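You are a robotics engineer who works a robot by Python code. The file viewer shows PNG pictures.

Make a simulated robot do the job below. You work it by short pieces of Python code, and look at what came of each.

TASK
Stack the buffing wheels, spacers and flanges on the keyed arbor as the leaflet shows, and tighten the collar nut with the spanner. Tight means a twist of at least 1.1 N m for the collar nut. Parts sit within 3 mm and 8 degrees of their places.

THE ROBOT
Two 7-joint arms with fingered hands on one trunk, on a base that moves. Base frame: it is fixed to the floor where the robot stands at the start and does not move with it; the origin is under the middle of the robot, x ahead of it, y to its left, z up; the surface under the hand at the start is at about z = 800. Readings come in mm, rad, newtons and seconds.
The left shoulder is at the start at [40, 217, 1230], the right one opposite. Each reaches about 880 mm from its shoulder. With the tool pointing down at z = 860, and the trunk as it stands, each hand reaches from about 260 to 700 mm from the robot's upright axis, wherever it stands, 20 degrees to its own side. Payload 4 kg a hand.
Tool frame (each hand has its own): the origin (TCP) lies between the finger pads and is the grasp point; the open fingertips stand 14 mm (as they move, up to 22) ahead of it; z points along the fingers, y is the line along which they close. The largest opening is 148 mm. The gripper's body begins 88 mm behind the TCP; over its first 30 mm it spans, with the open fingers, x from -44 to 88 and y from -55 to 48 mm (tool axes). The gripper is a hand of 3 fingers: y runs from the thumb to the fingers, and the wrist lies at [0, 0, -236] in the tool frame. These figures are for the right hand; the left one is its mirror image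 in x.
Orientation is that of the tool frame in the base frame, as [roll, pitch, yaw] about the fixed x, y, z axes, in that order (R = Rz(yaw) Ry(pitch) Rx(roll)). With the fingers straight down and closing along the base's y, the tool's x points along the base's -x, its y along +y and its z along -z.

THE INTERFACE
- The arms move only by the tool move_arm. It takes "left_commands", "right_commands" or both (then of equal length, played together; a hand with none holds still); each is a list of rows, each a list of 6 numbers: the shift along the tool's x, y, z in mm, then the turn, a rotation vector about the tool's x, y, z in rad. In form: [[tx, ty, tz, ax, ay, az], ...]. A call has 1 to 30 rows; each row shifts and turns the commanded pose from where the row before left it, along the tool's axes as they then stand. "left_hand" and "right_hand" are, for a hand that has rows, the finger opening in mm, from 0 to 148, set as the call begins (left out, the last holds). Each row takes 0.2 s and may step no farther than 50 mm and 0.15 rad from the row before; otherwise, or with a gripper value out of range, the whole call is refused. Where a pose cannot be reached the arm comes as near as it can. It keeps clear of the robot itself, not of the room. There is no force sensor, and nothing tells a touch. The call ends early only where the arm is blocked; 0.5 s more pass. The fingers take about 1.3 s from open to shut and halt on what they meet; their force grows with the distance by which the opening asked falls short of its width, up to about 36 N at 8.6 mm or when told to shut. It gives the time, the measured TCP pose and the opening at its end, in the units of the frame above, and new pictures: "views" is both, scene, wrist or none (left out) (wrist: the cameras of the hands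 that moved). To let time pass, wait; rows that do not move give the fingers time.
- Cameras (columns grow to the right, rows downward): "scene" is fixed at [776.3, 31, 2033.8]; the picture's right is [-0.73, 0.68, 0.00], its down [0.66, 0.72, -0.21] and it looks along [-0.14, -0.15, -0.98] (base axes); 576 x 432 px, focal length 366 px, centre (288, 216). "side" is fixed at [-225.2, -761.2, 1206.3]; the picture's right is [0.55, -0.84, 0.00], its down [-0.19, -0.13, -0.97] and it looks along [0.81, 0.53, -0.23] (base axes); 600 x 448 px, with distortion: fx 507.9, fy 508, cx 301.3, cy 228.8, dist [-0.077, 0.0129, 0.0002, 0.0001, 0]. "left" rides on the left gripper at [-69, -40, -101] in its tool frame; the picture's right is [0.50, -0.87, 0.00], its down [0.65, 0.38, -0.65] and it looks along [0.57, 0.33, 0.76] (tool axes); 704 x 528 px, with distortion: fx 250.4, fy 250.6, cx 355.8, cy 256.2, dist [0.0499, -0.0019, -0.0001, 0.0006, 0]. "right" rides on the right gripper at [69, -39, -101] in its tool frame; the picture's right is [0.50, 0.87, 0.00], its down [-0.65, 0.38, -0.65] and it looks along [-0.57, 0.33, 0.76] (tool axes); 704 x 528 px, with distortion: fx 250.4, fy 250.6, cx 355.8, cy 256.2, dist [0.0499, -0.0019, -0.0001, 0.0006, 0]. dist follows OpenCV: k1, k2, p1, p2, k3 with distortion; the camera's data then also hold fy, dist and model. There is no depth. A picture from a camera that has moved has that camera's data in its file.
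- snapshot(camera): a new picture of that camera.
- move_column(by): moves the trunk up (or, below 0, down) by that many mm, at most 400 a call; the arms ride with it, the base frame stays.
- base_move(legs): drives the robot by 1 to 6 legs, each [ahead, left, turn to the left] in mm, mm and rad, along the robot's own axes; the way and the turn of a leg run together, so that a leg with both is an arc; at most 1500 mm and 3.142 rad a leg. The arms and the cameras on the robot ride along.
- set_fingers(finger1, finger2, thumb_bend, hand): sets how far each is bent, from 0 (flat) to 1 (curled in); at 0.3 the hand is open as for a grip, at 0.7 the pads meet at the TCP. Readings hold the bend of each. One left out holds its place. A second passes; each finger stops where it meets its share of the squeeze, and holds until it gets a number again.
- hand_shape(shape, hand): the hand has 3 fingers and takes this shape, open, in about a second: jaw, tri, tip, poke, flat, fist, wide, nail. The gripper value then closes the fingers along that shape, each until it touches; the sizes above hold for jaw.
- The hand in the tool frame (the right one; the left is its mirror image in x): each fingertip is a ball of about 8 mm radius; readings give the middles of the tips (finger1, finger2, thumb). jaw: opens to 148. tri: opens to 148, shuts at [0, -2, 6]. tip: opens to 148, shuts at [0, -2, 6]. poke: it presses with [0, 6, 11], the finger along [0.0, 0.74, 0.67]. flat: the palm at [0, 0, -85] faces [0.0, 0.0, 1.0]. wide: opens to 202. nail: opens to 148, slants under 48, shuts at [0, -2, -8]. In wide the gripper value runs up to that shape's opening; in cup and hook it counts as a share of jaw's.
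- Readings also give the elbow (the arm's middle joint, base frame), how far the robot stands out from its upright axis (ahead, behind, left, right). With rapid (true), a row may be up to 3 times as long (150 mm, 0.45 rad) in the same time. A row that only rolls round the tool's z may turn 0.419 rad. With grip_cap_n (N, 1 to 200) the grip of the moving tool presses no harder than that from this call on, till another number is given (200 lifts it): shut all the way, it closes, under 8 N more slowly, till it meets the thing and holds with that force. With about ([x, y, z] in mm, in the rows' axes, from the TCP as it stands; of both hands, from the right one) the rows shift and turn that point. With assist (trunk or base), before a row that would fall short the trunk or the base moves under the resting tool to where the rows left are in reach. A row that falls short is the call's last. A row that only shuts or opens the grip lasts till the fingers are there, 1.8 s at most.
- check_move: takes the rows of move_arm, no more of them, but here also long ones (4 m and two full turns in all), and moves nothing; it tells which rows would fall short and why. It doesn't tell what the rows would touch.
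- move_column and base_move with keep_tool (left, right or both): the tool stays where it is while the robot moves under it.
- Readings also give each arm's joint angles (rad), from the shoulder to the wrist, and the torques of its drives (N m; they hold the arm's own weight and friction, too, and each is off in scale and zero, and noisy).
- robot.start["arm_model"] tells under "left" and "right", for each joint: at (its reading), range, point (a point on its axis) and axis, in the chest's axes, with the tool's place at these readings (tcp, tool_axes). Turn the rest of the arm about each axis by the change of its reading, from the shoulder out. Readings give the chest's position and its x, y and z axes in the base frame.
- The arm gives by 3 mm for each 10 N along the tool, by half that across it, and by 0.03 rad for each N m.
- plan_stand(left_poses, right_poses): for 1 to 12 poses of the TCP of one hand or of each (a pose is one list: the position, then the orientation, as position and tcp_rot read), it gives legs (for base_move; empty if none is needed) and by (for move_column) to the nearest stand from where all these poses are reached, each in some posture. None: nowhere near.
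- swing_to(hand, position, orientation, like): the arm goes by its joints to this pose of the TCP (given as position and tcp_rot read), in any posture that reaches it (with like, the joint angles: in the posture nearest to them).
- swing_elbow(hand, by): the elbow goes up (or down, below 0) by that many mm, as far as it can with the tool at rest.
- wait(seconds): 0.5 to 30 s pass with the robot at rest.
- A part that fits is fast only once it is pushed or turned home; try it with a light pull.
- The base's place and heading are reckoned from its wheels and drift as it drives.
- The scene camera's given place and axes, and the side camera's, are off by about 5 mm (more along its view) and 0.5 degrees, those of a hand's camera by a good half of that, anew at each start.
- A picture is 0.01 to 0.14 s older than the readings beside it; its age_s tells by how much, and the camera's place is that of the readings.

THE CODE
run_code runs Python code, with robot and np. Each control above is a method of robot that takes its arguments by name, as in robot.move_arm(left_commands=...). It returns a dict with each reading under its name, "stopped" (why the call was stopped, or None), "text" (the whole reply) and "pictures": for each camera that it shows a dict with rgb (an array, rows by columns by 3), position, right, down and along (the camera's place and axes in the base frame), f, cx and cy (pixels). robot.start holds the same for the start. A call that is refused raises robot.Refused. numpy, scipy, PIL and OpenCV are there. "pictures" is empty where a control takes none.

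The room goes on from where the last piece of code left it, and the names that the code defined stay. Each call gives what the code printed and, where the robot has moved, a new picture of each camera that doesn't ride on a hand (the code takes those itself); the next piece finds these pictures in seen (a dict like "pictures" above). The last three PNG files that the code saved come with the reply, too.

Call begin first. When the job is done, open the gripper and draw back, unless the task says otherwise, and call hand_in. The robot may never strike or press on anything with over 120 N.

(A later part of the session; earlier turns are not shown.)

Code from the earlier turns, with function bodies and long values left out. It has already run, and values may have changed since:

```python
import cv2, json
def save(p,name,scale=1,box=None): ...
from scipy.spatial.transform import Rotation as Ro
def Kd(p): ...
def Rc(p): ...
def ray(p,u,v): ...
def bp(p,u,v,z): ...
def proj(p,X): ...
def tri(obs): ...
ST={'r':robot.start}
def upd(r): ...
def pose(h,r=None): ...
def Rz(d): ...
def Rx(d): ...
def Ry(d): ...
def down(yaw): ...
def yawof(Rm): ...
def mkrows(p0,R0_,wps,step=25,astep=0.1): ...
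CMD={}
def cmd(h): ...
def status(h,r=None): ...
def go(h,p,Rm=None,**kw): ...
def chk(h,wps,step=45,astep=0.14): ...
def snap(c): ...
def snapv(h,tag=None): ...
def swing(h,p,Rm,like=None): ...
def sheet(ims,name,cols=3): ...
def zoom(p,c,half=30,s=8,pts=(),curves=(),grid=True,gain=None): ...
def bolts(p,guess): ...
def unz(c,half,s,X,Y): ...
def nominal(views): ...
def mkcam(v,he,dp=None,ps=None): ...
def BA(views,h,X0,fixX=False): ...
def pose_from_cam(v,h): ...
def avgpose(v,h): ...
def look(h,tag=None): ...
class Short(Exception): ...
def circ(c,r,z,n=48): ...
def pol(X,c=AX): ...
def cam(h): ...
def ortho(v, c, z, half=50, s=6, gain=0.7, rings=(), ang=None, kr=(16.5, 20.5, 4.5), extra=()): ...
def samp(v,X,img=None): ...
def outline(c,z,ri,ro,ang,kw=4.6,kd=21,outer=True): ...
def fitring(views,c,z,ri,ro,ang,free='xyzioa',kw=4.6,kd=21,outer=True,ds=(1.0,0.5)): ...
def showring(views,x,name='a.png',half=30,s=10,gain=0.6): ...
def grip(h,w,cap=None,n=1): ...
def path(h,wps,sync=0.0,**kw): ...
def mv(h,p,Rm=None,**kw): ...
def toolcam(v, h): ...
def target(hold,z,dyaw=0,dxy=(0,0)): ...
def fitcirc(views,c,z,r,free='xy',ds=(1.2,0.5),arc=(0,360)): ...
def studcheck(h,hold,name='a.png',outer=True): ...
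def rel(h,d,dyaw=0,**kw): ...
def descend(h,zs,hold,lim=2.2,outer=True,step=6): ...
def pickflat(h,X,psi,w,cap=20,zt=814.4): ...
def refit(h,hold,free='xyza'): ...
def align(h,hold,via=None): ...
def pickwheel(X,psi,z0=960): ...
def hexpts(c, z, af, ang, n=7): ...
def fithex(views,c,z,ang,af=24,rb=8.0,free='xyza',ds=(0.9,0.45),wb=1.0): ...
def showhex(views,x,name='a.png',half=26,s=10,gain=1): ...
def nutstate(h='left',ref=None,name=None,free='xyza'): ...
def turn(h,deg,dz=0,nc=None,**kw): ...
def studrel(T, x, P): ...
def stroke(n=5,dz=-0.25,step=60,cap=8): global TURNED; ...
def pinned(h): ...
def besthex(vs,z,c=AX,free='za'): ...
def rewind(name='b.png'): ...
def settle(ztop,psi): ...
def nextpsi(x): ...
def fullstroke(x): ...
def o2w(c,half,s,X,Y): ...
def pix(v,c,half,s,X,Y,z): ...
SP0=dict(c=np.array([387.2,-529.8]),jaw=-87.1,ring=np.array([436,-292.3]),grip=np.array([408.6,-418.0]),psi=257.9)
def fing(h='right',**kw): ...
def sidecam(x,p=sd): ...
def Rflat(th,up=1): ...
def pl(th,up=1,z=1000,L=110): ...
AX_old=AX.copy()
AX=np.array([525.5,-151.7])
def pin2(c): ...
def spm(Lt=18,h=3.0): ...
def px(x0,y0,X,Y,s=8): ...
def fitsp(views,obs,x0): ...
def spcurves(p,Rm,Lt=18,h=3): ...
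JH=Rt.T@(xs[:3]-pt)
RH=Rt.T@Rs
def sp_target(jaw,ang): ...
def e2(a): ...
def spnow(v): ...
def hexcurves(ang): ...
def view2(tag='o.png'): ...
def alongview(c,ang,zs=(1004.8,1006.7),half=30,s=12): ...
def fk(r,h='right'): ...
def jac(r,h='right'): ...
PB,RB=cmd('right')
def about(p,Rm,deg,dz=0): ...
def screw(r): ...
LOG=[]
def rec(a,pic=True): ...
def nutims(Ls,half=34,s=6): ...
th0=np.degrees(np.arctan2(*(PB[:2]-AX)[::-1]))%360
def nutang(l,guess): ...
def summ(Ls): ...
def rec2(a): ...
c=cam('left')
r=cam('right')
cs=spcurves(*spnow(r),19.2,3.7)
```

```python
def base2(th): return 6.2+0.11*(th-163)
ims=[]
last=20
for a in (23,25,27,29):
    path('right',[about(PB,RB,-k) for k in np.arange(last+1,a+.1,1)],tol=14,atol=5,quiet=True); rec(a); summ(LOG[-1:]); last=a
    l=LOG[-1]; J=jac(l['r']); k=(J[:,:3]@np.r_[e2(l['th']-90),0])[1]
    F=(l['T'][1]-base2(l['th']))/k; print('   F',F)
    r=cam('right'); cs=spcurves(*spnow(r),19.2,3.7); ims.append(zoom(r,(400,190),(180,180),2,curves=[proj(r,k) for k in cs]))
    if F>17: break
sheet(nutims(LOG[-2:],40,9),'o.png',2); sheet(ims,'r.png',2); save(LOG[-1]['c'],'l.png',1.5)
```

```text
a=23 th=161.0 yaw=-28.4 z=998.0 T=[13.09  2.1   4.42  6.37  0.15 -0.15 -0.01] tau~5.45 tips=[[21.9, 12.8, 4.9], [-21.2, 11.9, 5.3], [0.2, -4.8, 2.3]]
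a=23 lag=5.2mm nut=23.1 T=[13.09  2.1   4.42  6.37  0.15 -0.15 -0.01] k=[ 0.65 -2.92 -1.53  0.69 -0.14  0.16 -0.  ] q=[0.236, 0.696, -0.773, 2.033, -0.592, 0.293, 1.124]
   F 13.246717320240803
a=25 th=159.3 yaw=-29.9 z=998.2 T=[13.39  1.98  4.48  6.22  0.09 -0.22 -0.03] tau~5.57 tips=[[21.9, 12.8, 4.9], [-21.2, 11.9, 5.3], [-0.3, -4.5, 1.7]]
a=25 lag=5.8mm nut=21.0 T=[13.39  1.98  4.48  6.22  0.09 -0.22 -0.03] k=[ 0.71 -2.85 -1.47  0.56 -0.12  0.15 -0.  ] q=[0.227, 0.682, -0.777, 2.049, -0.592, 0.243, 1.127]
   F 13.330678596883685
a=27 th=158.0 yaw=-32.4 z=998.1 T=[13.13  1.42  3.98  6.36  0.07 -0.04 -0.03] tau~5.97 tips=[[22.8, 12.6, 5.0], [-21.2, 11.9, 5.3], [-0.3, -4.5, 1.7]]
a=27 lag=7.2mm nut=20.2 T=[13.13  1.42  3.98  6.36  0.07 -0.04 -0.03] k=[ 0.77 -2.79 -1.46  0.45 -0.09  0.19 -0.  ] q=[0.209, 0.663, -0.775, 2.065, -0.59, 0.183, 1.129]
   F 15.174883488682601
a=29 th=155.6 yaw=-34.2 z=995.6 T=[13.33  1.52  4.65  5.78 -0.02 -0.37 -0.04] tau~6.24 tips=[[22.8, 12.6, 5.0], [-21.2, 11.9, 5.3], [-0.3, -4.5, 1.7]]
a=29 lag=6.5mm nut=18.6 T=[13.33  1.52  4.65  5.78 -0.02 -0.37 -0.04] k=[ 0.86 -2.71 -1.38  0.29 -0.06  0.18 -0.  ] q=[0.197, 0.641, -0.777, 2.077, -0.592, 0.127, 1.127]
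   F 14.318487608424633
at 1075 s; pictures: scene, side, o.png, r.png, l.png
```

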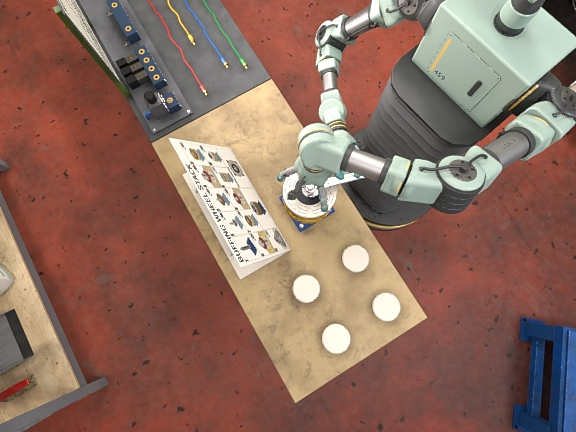

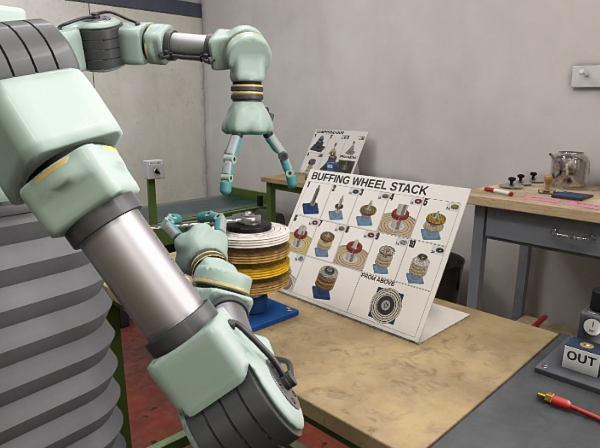

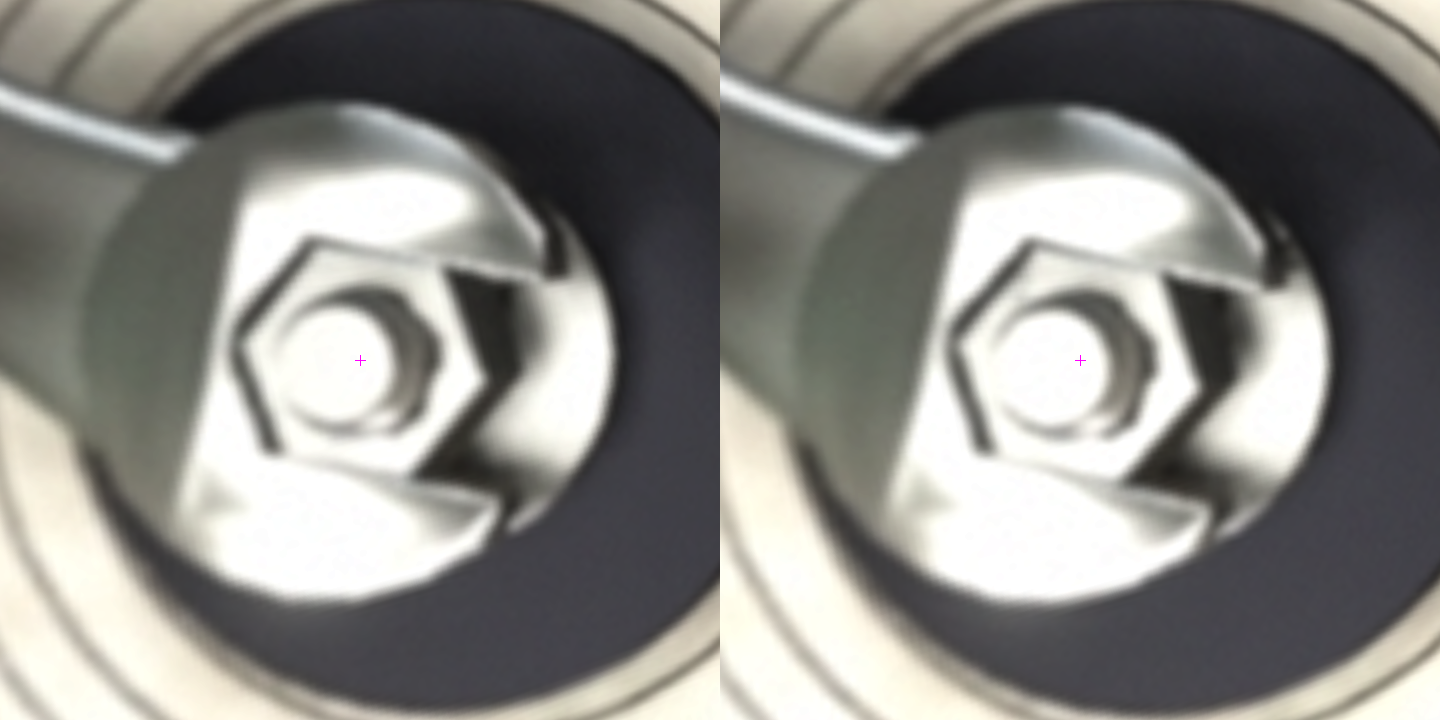

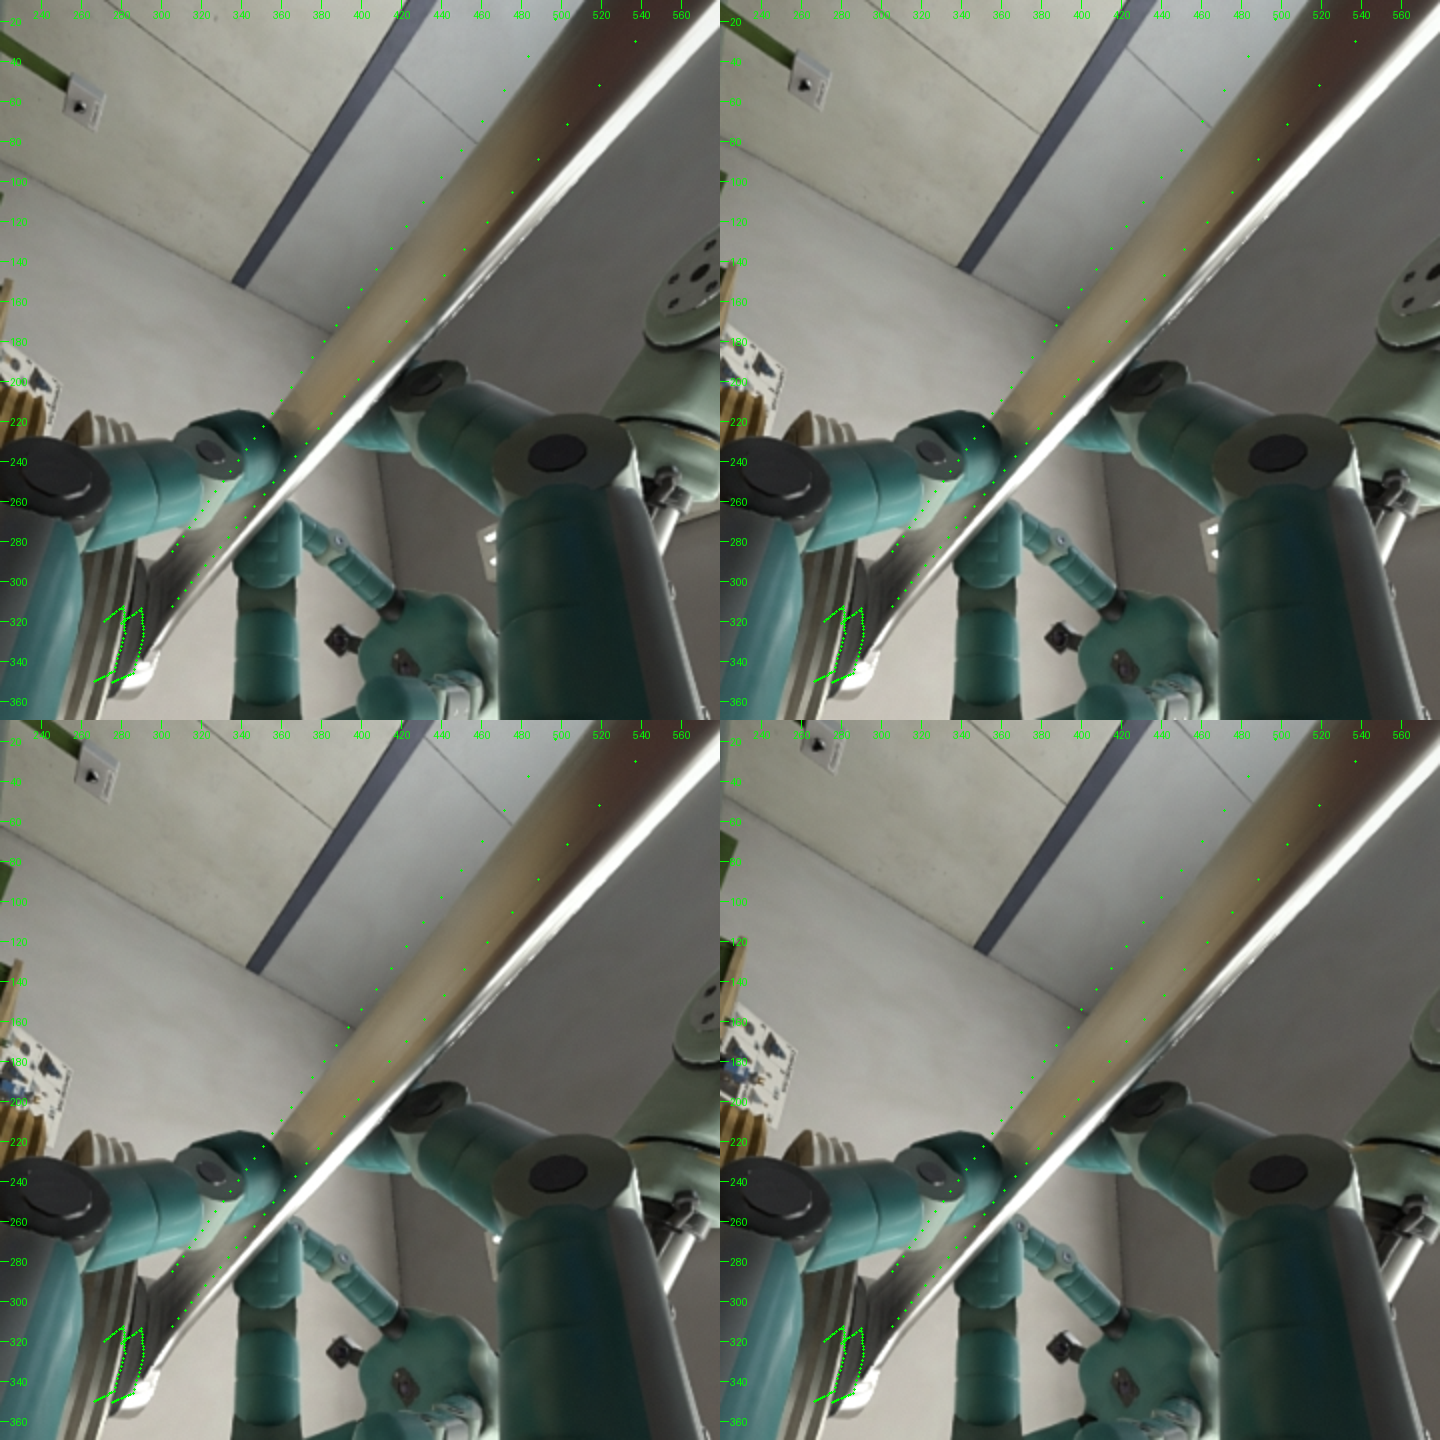

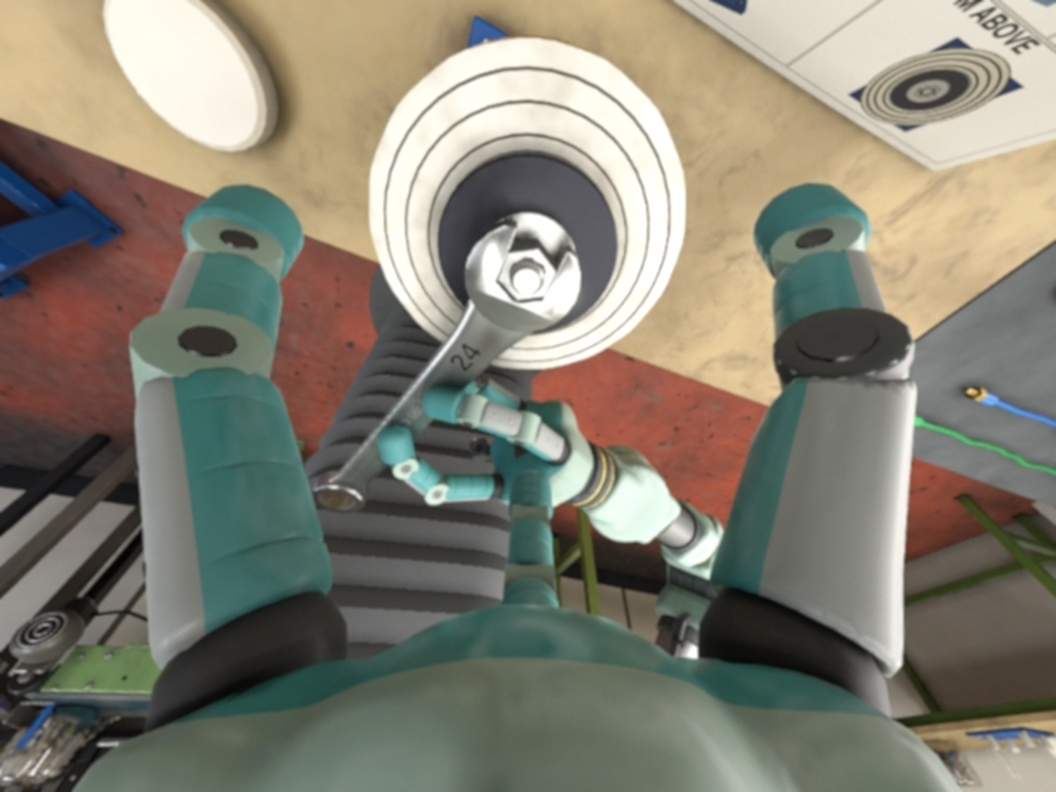

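```python
ims=[]
for a in (31,33):
    path('right',[about(PB,RB,-k) for k in np.arange(last+1,a+.1,1)],tol=14,atol=5,quiet=True); rec(a); summ(LOG[-1:]); last=a
    l=LOG[-1]; J=jac(l['r']); k=(J[:,:3]@np.r_[e2(l['th']-90),0])[1]
    F=(l['T'][1]-base2(l['th']))/k; print('   F',F)
    r=cam('right'); cs=spcurves(*spnow(r),19.2,3.7); ims.append(zoom(r,(400,190),(180,180),2,curves=[proj(r,k) for k in cs]))
    if F>17.5: break
LOADED=LOG[-1]
for a in np.arange(last-1,last-7.1,-1):
    path('right',[about(PB,RB,-a)],tol=14,atol=5,quiet=True,step=1.2); rec2(a)
last=a
c=cam('left'); r=cam('right'); cs=spcurves(*spnow(r),19.2,3.7); ims.append(zoom(r,(400,190),(180,180),2,curves=[proj(r,k) for k in cs]))
sheet(nutims([LOADED,dict(c=c)],40,9),'o.png',2); sheet(ims,'r.png',2); save(c,'l.png',1.5)
```

```text
a=31 th=153.4 yaw=-36.3 z=997.3 T=[13.01  1.05  3.78  5.81 -0.08 -0.27 -0.05] tau~6.72 tips=[[22.8, 12.6, 5.0], [-21.1, 13.2, 5.0], [-0.3, -4.5, 1.7]]
a=31 lag=6.1mm nut=17.3 T=[13.01  1.05  3.78  5.81 -0.08 -0.27 -0.05] k=[ 0.94 -2.61 -1.31  0.13 -0.04  0.15 -0.  ] q=[0.185, 0.62, -0.775, 2.086, -0.592, 0.086, 1.126]
   F 15.669853908831636
a=33 th=151.4 yaw=-38.0 z=996.3 T=[13.54  1.19  4.28  5.59 -0.04 -0.35 -0.02] tau~6.67 tips=[[22.8, 12.6, 5.0], [-21.1, 13.2, 5.0], [-0.3, -4.5, 1.7]]
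a=33 lag=6.2mm nut=15.2 T=[13.54  1.19  4.28  5.59 -0.04 -0.35 -0.02] k=[ 1.02 -2.54 -1.26 -0.   -0.02  0.15 -0.  ] q=[0.173, 0.597, -0.773, 2.094, -0.595, 0.037, 1.122]
   F 14.726191276459254
a=32.0 lag=4.4 yaw=-37.5 z=996.2 T=[12.9   2.17  4.27  5.77 -0.04 -0.06 -0.02] q=[0.178, 0.606, -0.778, 2.096, -0.592, 0.044, 1.124] tips=[[22.8, 12.6, 5.0], [-21.1, 13.2, 5.0], [-0.3, -4.5, 1.7]]
a=31.0 lag=3.8 yaw=-36.0 z=998.2 T=[12.88  2.97  4.35  6.12 -0.02  0.08 -0.03] q=[0.187, 0.614, -0.778, 2.087, -0.592, 0.072, 1.121] tips=[[22.8, 12.6, 5.0], [-21.1, 13.2, 5.0], [-0.3, -4.5, 1.7]]
a=30.0 lag=2.2 yaw=-35.2 z=996.9 T=[12.62  4.22  5.06  5.74  0.03 -0.14 -0.02] q=[0.192, 0.623, -0.777, 2.08, -0.588, 0.099, 1.121] tips=[[23.6, 13.0, 6.0], [-20.9, 11.9, 5.1], [-0.3, -4.5, 1.7]]
a=29.0 lag=2.0 yaw=-34.7 z=998.3 T=[12.47  5.31  5.46  5.85  0.1   0.   -0.01] q=[0.197, 0.632, -0.777, 2.075, -0.585, 0.122, 1.121] tips=[[23.4, 11.7, 6.5], [-20.9, 11.9, 5.1], [0.0, -5.3, 1.9]]
a=28.0 lag=0.3 yaw=-33.5 z=997.5 T=[12.11  5.55  5.53  6.21  0.12  0.07 -0.03] q=[0.206, 0.642, -0.778, 2.07, -0.585, 0.145, 1.119] tips=[[23.4, 11.7, 6.5], [-20.9, 11.9, 5.1], [0.0, -5.3, 1.9]]
a=27.0 lag=0.1 yaw=-32.8 z=997.5 T=[11.71  5.52  5.47  6.32  0.13  0.24  0.02] q=[0.211, 0.651, -0.778, 2.065, -0.581, 0.168, 1.121] tips=[[23.4, 11.7, 6.5], [-20.9, 11.9, 5.1], [0.0, -5.3, 1.9]]
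a=26.0 lag=0.2 yaw=-31.6 z=998.0 T=[12.18  5.67  5.7   6.22  0.15  0.21 -0.01] q=[0.218, 0.663, -0.78, 2.059, -0.583, 0.192, 1.119] tips=[[23.4, 11.7, 6.5], [-20.9, 11.9, 5.1], [0.0, -5.3, 1.9]]
at 1092 s; pictures: scene, side, o.png, r.png, l.png
```

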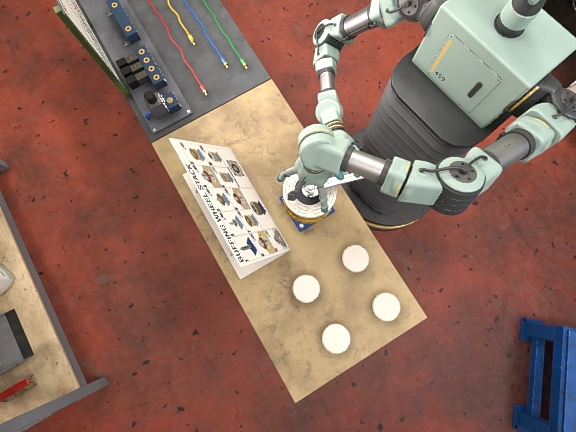

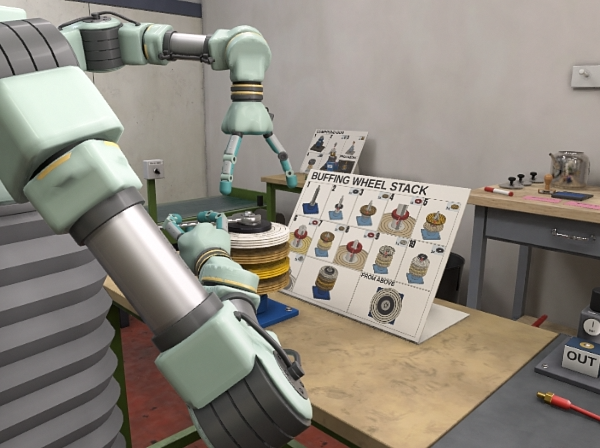

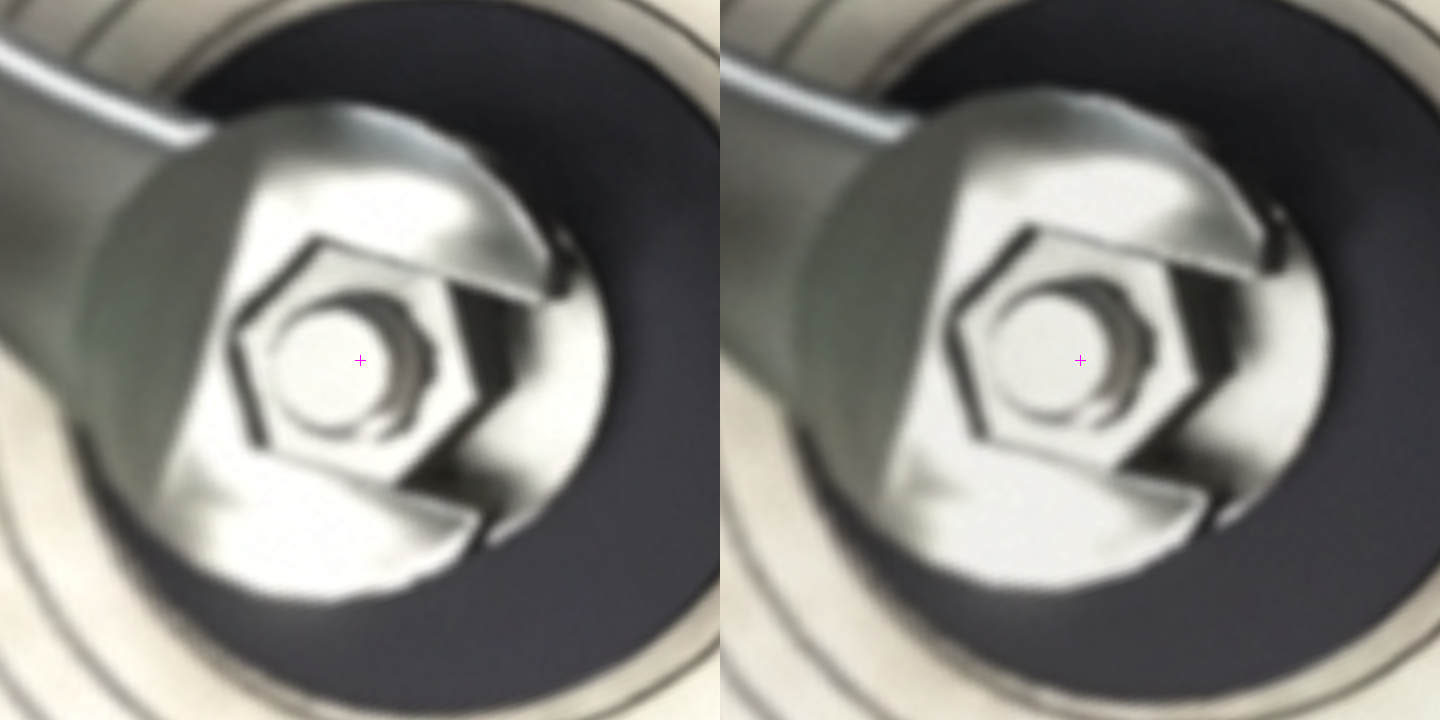

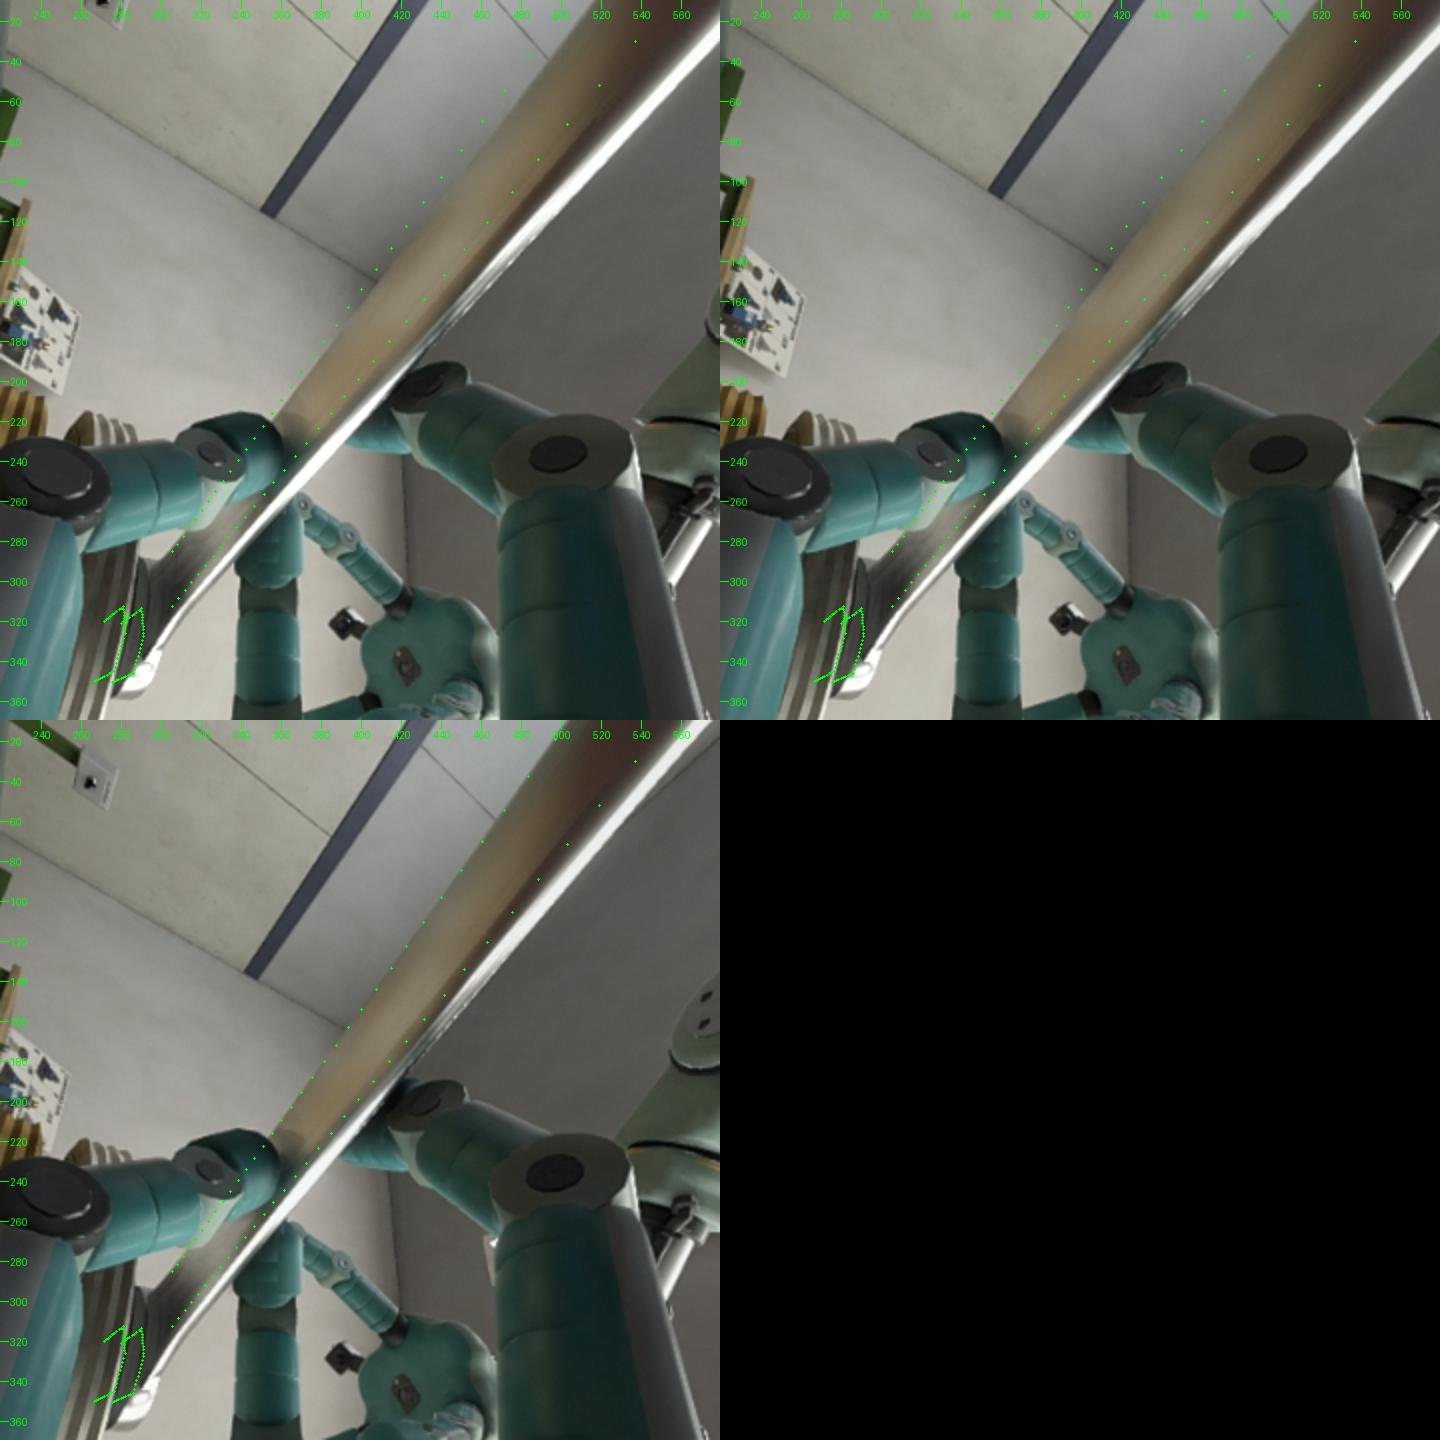

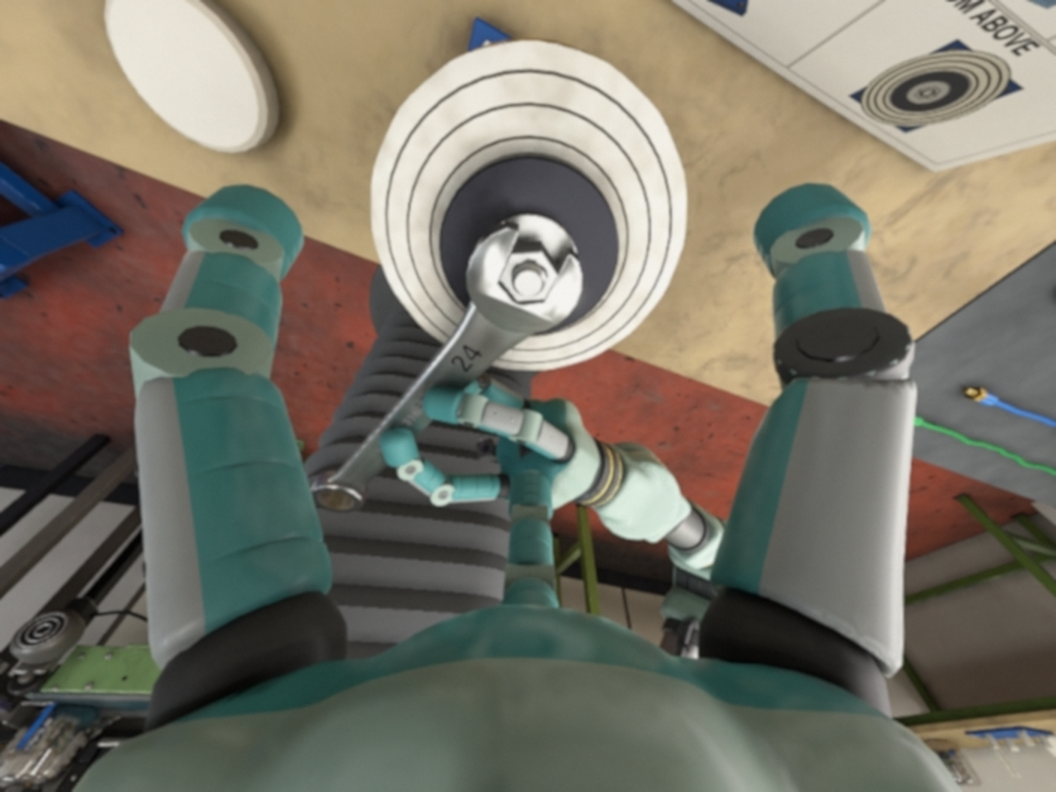

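```python
path('right',[about(PB,RB,-27.5)],tol=14,atol=5,quiet=True,step=1.2); rec2(27.5)
HA=15.2; JA2=HA-30
ims=[]
for d in (8,12,18):
    p,Rm=cmd('right'); go('right',p+np.r_[-d*e2(JA2),0.2],Rm,step=2)
    c=cam('left'); print(ST['r']['right_fingertips'],ST['r']['right_joint torques']); ims.append(ortho(c,AX+[-10,0],1006,50,5,gain=1.3))
sheet(ims,'o.png',3)
```

```text
a=27.5 lag=1.2 yaw=-33.0 z=997.5 T=[12.28  5.32  5.46  6.41  0.1   0.06 -0.03] q=[0.213, 0.651, -0.784, 2.07, -0.579, 0.152, 1.122] tips=[[23.4, 11.7, 6.5], [-20.9, 11.9, 5.1], [0.0, -5.3, 1.9]]
right t=1095.1 p=[414.4 -98.1 996.9] yaw=-32.9 tilt=100.8 w=13.2 q=[0.199, 0.654, -0.785, 2.087, -0.581, 0.141, 1.117] stop=None
   err [ 2.8  -0.32 -1.06] [-0.07 -0.08 -0.3 ]
[[21.9, 12.8, 6.2], [-20.9, 11.9, 5.1], [0.0, -5.3, 1.9]] [10.73, 4.86, 3.6, 7.12, 0.04, 1.04, 0.02]
right t=1097.3 p=[402.2 -95.1 996.8] yaw=-33.0 tilt=100.8 w=13.4 q=[0.173, 0.654, -0.791, 2.119, -0.585, 0.12, 1.108] stop=None
   err [ 2.2  -0.39 -1.36] [-0.04 -0.04 -0.3 ]
[[21.9, 12.8, 6.2], [-20.9, 11.9, 5.1], [0.0, -5.3, 1.9]] [10.54, 4.52, 3.56, 7.54, 0.02, 0.96, 0.03]
right t=1100.4 p=[384.9 -92.5 997.1] yaw=-32.8 tilt=100.8 w=13.4 q=[0.134, 0.66, -0.796, 2.159, -0.59, 0.098, 1.094] stop=None
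   err [ 2.31 -2.39 -1.26] [-0.04 -0.04 -0.13]
[[21.9, 12.8, 6.2], [-20.9, 11.9, 5.1], [0.1, -4.9, 2.3]] [10.13, 5.26, 3.67, 7.32, -0.01, 0.85, 0.01]
at 1101 s; pictures: scene, side, o.png
```

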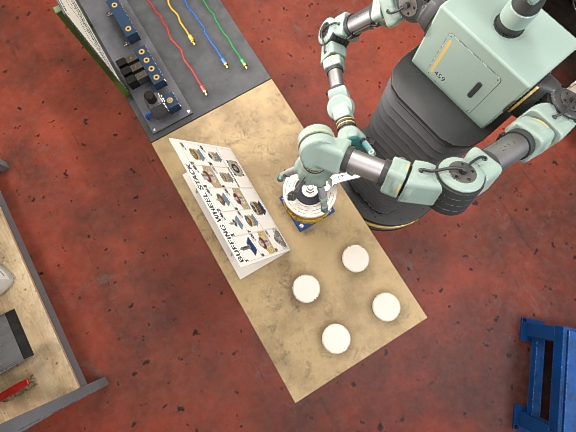

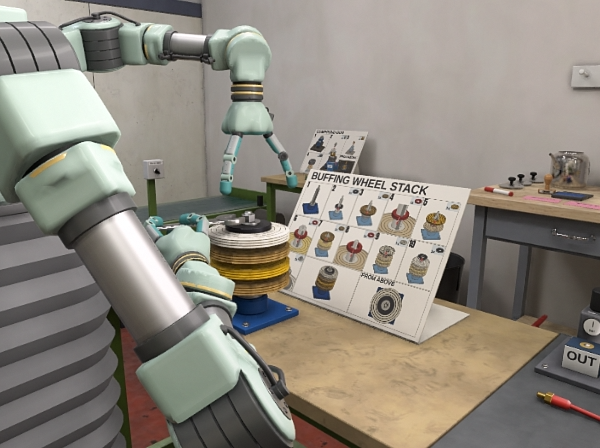

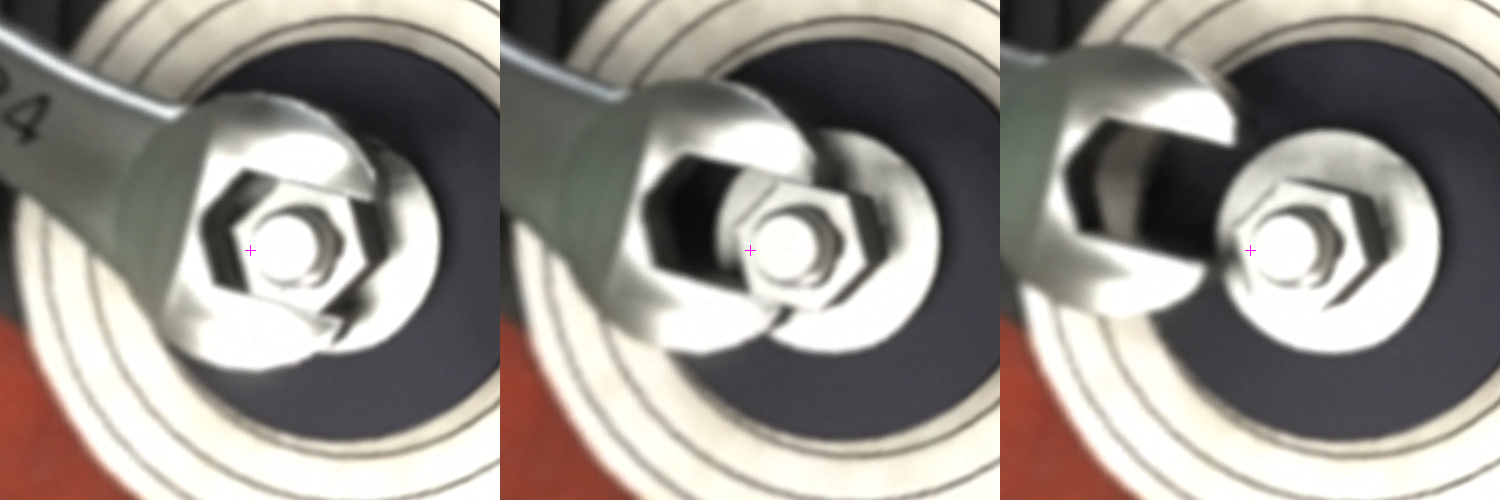

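```python
CMD.pop('right',None)
mv('left',np.r_[AX+[10,15],1100],down(41.2),quiet=True)
p,Rm=cmd('right')
w=[(p+[0,0,34],Rm),about(p+[0,0,34]+np.r_[20*e2(JA2),0],Rm,12),about(p+[0,0,34]+np.r_[25*e2(JA2),0],Rm,26),(np.array([405,-250,1034.]),RB),(np.array([429,-330,1034.]),RB)]
print(chk('right',w))
path('right',w[:1],step=5,sync=.4,quiet=True)
path('right',w[1:],step=12,astep=0.05,sync=.4)
NV=[]
for yw in (41,120,-20):
    mv('left',np.r_[AX+10*e2(yw-30),1052],down(yw),quiet=True); NV.append(pin2(cam('left')))
hx2=besthex(NV,1006.7,c=AX,free='za'); print(hx2)
print(fitcirc(NV,AX,994,24,free='xyzr',ds=(1.5,0.5)))
P,N=hexpts(hx2[:2],hx2[2],24,hx2[3])
sheet([ortho(v,AX,hx2[2],50,5,extra=P) for v in NV],'o.png',3)
mv('left',np.r_[AX+10*e2(-50),1085],down(0),quiet=True)
mv('left',np.array([430,60,1100.]),down(60))
```

```text
every row is in reach
right fingertips at the last pose, as now bent (base frame): [[407.0, -323.0, 1047.0], [450.0, -328.0, 1047.0], [429.0, -325.0, 1030.0]]
right t=1109.2 p=[ 428.8 -330.4 1034.1] yaw=-5.4 tilt=100.9 w=13.4 q=[0.527, 1.007, -0.754, 1.436, -0.67, 1.559, 0.838] stop=None
   err [-0.2 -0.4  0.1] [ 0.09 -0.06 -0.24]
[ 525.5  -151.7  1007.     11.84   24.      8.  ]
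[ 524.99 -151.6   994.29   24.07]
left t=1124.7 p=[ 429.5   58.5 1098.8] yaw=59.9 tilt=0.2 w=147.4 q=[1.974, 0.634, -1.763, 1.988, -1.819, 1.794, 0.272] stop=None
   err [-0.5 -1.5 -1.2] [-0.15 -0.15 -0.15]
at 1125 s; pictures: scene, side, o.png
```

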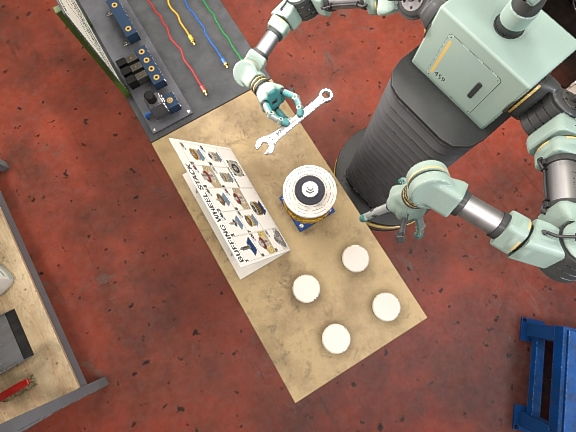

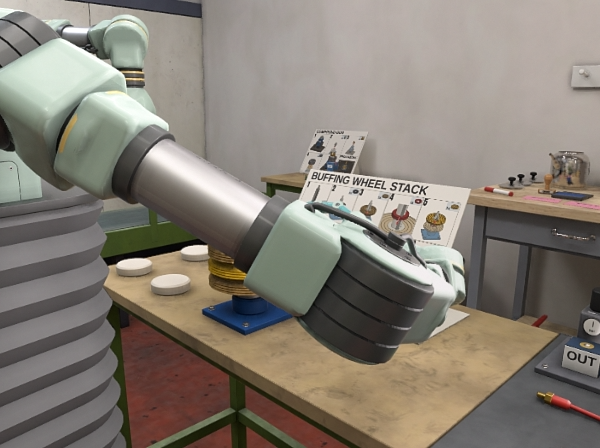

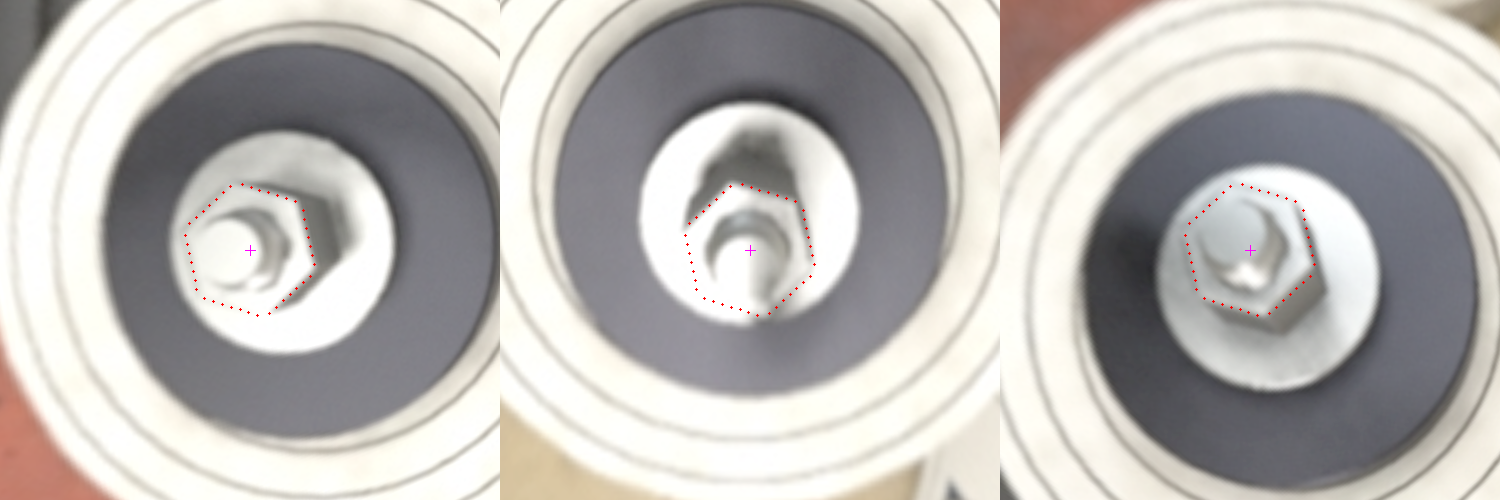

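```python
r=cam('right'); cs=spcurves(*spnow(r),19.2,3.7)
sheet([zoom(r,(400,190),(180,180),2,curves=[proj(r,k) for k in cs]),zoom(r,(290,330),45,8,curves=[proj(r,k) for k in cs])],'r.png',2)
print(SP0, ST['r']['right_fingertips'])
DR=AX-AX_old
J_0=np.array([387.2,-529.8])+DR; G_0=np.array([436,-292.3])+DR
HD=78.4; eh=np.r_[e2(HD),0]; ef=np.r_[e2(HD-90),0]   # along the handle, and forward (leading side)
aa=np.radians(np.arange(0,360,3.))
def cyl(c,r,h): return np.concatenate([np.c_[c[0]+r*np.cos(aa),c[1]+r*np.sin(aa),np.full(len(aa),s*h)] for s in (1,-1)])
HEADP=cyl((-3,0),27.3,4.0); HEADP=HEADP[~((HEADP[:,0]>0)&(abs(HEADP[:,1])<12.4))]
RINGP=cyl(242.5*e2(165.5),19.5,6.0)
ZT=800.3-1.0
def lean(phi):
    # spanner pose leaning by phi with head and ring both on the table, pivot line where it lies when flat at its old place
    R0=Rz(HD-165.5)
    def Rm(s): return Ro.from_rotvec(ef*np.radians(s)).as_matrix()@Ro.from_rotvec(np.cross([0,0,1.],ef)*np.radians(phi)).as_matrix()@R0
    from scipy.optimize import brentq
    s=brentq(lambda s:(HEADP@Rm(s).T)[:,2].min()-(RINGP@Rm(s).T)[:,2].min(),-15,15)
    Q=Rm(s); Hp=HEADP@Q.T; Rp=RINGP@Q.T; h=Hp[Hp[:,2].argmin()]; g=Rp[Rp[:,2].argmin()]
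    mid=(h+g)/2; tgt=np.r_[(J_0+G_0)/2,ZT]+23.4*ef
    pj=tgt-mid; Rt_=Q@RH.T
    return pj-Rt_@JH,Rt_,pj,Q,s
for phi in (60,70,80):
    p_,R_,pj,Q,s=lean(phi); print(phi,p_,R_[:,2],R_[:,1],pj,s,'thumb',p_+R_@np.array([0,-5,2.]))
PD,RDn,_,_,_=lean(72)
p,Rm=cmd('right')
Rmid=Ro.from_rotvec(0.5*Ro.from_matrix(RDn@Rm.T).as_rotvec()).as_matrix()@Rm
WP=[(np.array([420,-400,1034.]),Rm),(np.array([415,-415,1010.]),Rmid),(np.r_[PD[:2],960],RDn),(PD+[0,0,30],RDn),(PD,RDn)]
print(chk('right',WP))
```

```text
{'c': array([ 387.2, -529.8]), 'jaw': -87.1, 'ring': array([ 436. , -292.3]), 'grip': array([ 408.6, -418. ]), 'psi': 257.9} [[21.9, 12.8, 6.2], [-20.9, 11.9, 5.1], [0.1, -4.9, 2.3]]
60 [ 420.33 -420.13  827.59] [ 0.63 -0.19 -0.75] [ 0.75 -0.12  0.65] [ 403.47 -536.16  824.35] -1.2206761620301458 thumb [ 417.85 -419.91  822.81]
70 [ 425.35 -421.01  829.61] [ 0.49 -0.17 -0.86] [ 0.85 -0.14  0.51] [ 407.41 -536.86  825.68] -1.4204558228471176 thumb [ 422.09 -420.64  825.34]
80 [ 430.64 -421.98  830.71] [ 0.33 -0.14 -0.93] [ 0.92 -0.16  0.35] [ 411.44 -537.61  826.22] -1.5770658670087594 thumb [ 426.7  -421.46  827.07]
right hand would fall short: row 21, 22 (row 21: joint 1, 2 at its end (1 is at the shoulder); short by 5.0 mm and 0.0 rad; another posture of the arm reaches the last pose; with assist the robot looks for a place from which the rows are in reach)
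right fingertips at the last pose, as now bent (base frame): [[445.0, -402.0, 830.0], [435.0, -444.0, 834.0], [424.0, -421.0, 826.0]]
at 1125 s; pictures: scene, side, r.png
```

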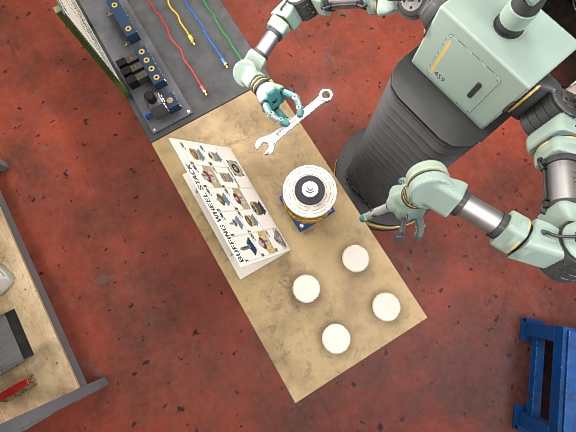

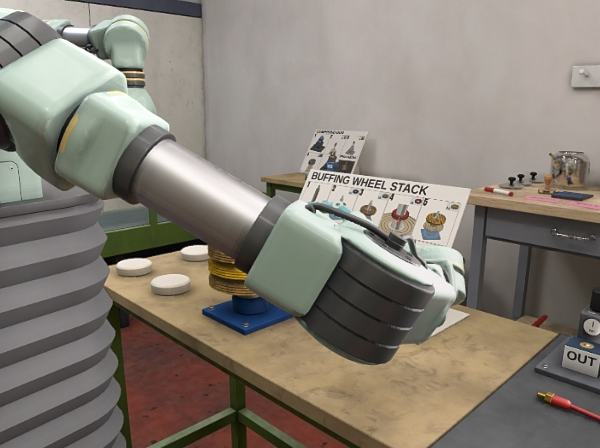

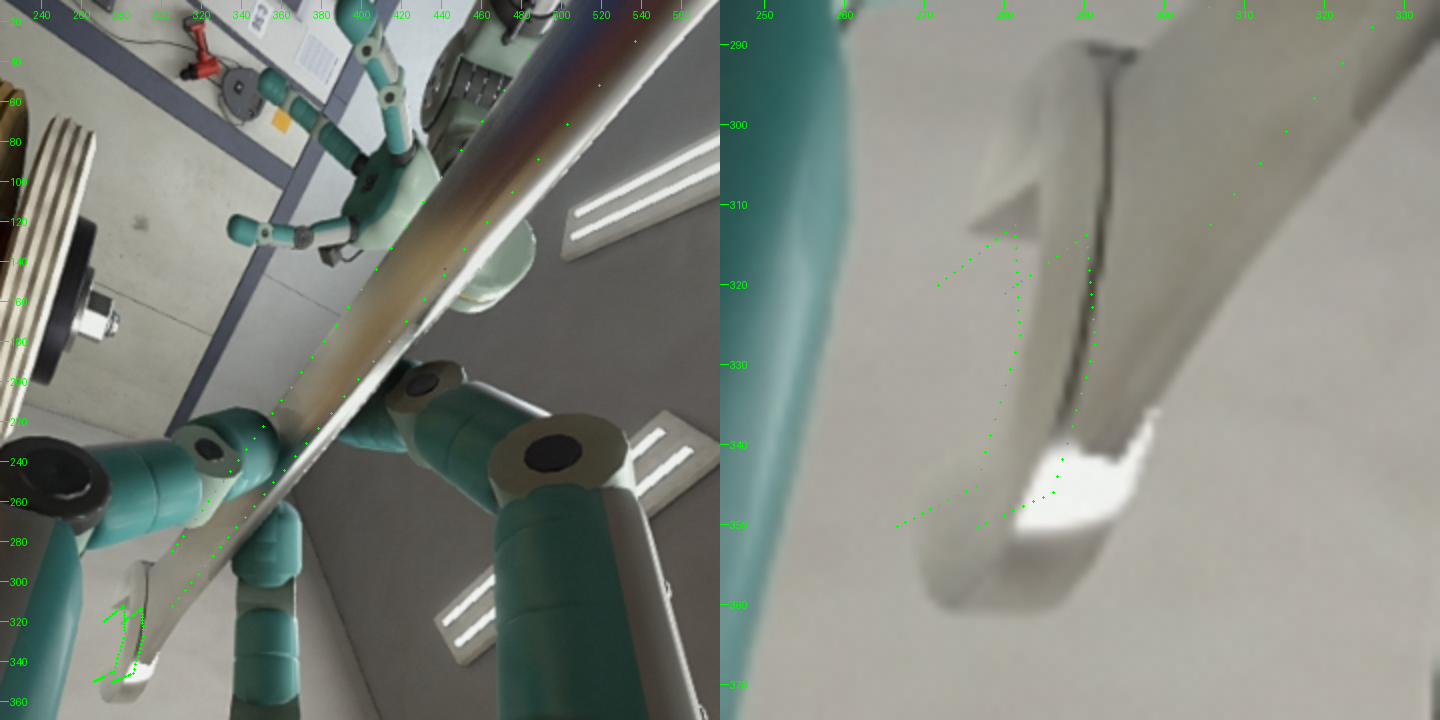

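```python
def slerp(A,B,t): return Ro.from_rotvec(t*Ro.from_matrix(B@A.T).as_rotvec()).as_matrix()@A
for phi in (72,82,92):
    PD,RDn,_,_,_=lean(phi)
    WP=[(np.array([420,-400,1034.]),Rm),(np.array([415,-415,1010.]),slerp(Rm,RDn,.5)),(np.r_[PD[:2],960],RDn),(PD+[0,0,30],RDn),(PD,RDn),(PD-22*ef-[0,0,19],RDn),(PD-45*ef-[0,0,19],RDn)]
    print(phi,'A',chk('right',WP).split('\n')[0])
    WP=[(np.array([429,-350,1034.]),Rm),(np.array([429,-380,1034.]),down(355)),(np.array([420,-420,1034.]),down(300)),(np.r_[PD[:2],1000],RDn),(PD,RDn),(PD-22*ef-[0,0,19],RDn),(PD-45*ef-[0,0,19],RDn)]
    print(phi,'B',chk('right',WP).split('\n')[0])
print(ST['r']['right_elbow'],ST['r']['right_joint angles'])
```

```text
72 A right hand would fall short: row 21, 22, 23 (row 21: joint 1, 2 at its end (1 is at the shoulder); short by 5.0 mm and 0.0 rad; another posture of the arm reaches the last pose; with assist the robot looks for a place from which the rows are in reach)
72 B right hand would fall short: row 12, 13, 14, 15, 16 (row 12: joint 5, 7 at its end (1 is at the shoulder); short by 13.0 mm and 0.332 rad; another posture of the arm reaches the last pose; with assist the robot looks for a place from which the rows are in reach)
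82 A right hand would fall short: row 22, 23 (row 22: joint 1, 2 at its end (1 is at the shoulder); short by 20.0 mm and 0.0 rad; another posture of the arm reaches the last pose; with assist the robot looks for a place from which the rows are in reach)
82 B right hand would fall short: row 11, 12, 13, 14, 15 (row 11: joint 5, 7 at its end (1 is at the shoulder); short by 11.0 mm and 0.227 rad; another posture of the arm reaches the last pose; with assist the robot looks for a place from which the rows are in reach)
92 A right hand would fall short: row 17, 18, 19, 20, 22, 23 (row 17: joint 5, 7 at its end (1 is at the shoulder); short by 7.0 mm and 0.14 rad; another posture of the arm reaches the last pose; with assist the robot looks for a place from which the rows are in reach)
92 B right hand would fall short: row 11, 12, 13, 14, 15 (row 11: joint 5, 7 at its end (1 is at the shoulder); short by 8.0 mm and 0.14 rad; another posture of the arm reaches the last pose; with assist the robot looks for a place from which the rows are in reach)
[130.2, -589.3, 1061.5] [0.529, 1.009, -0.754, 1.435, -0.67, 1.564, 0.836]
at 1125 s; pictures: scene, side
```

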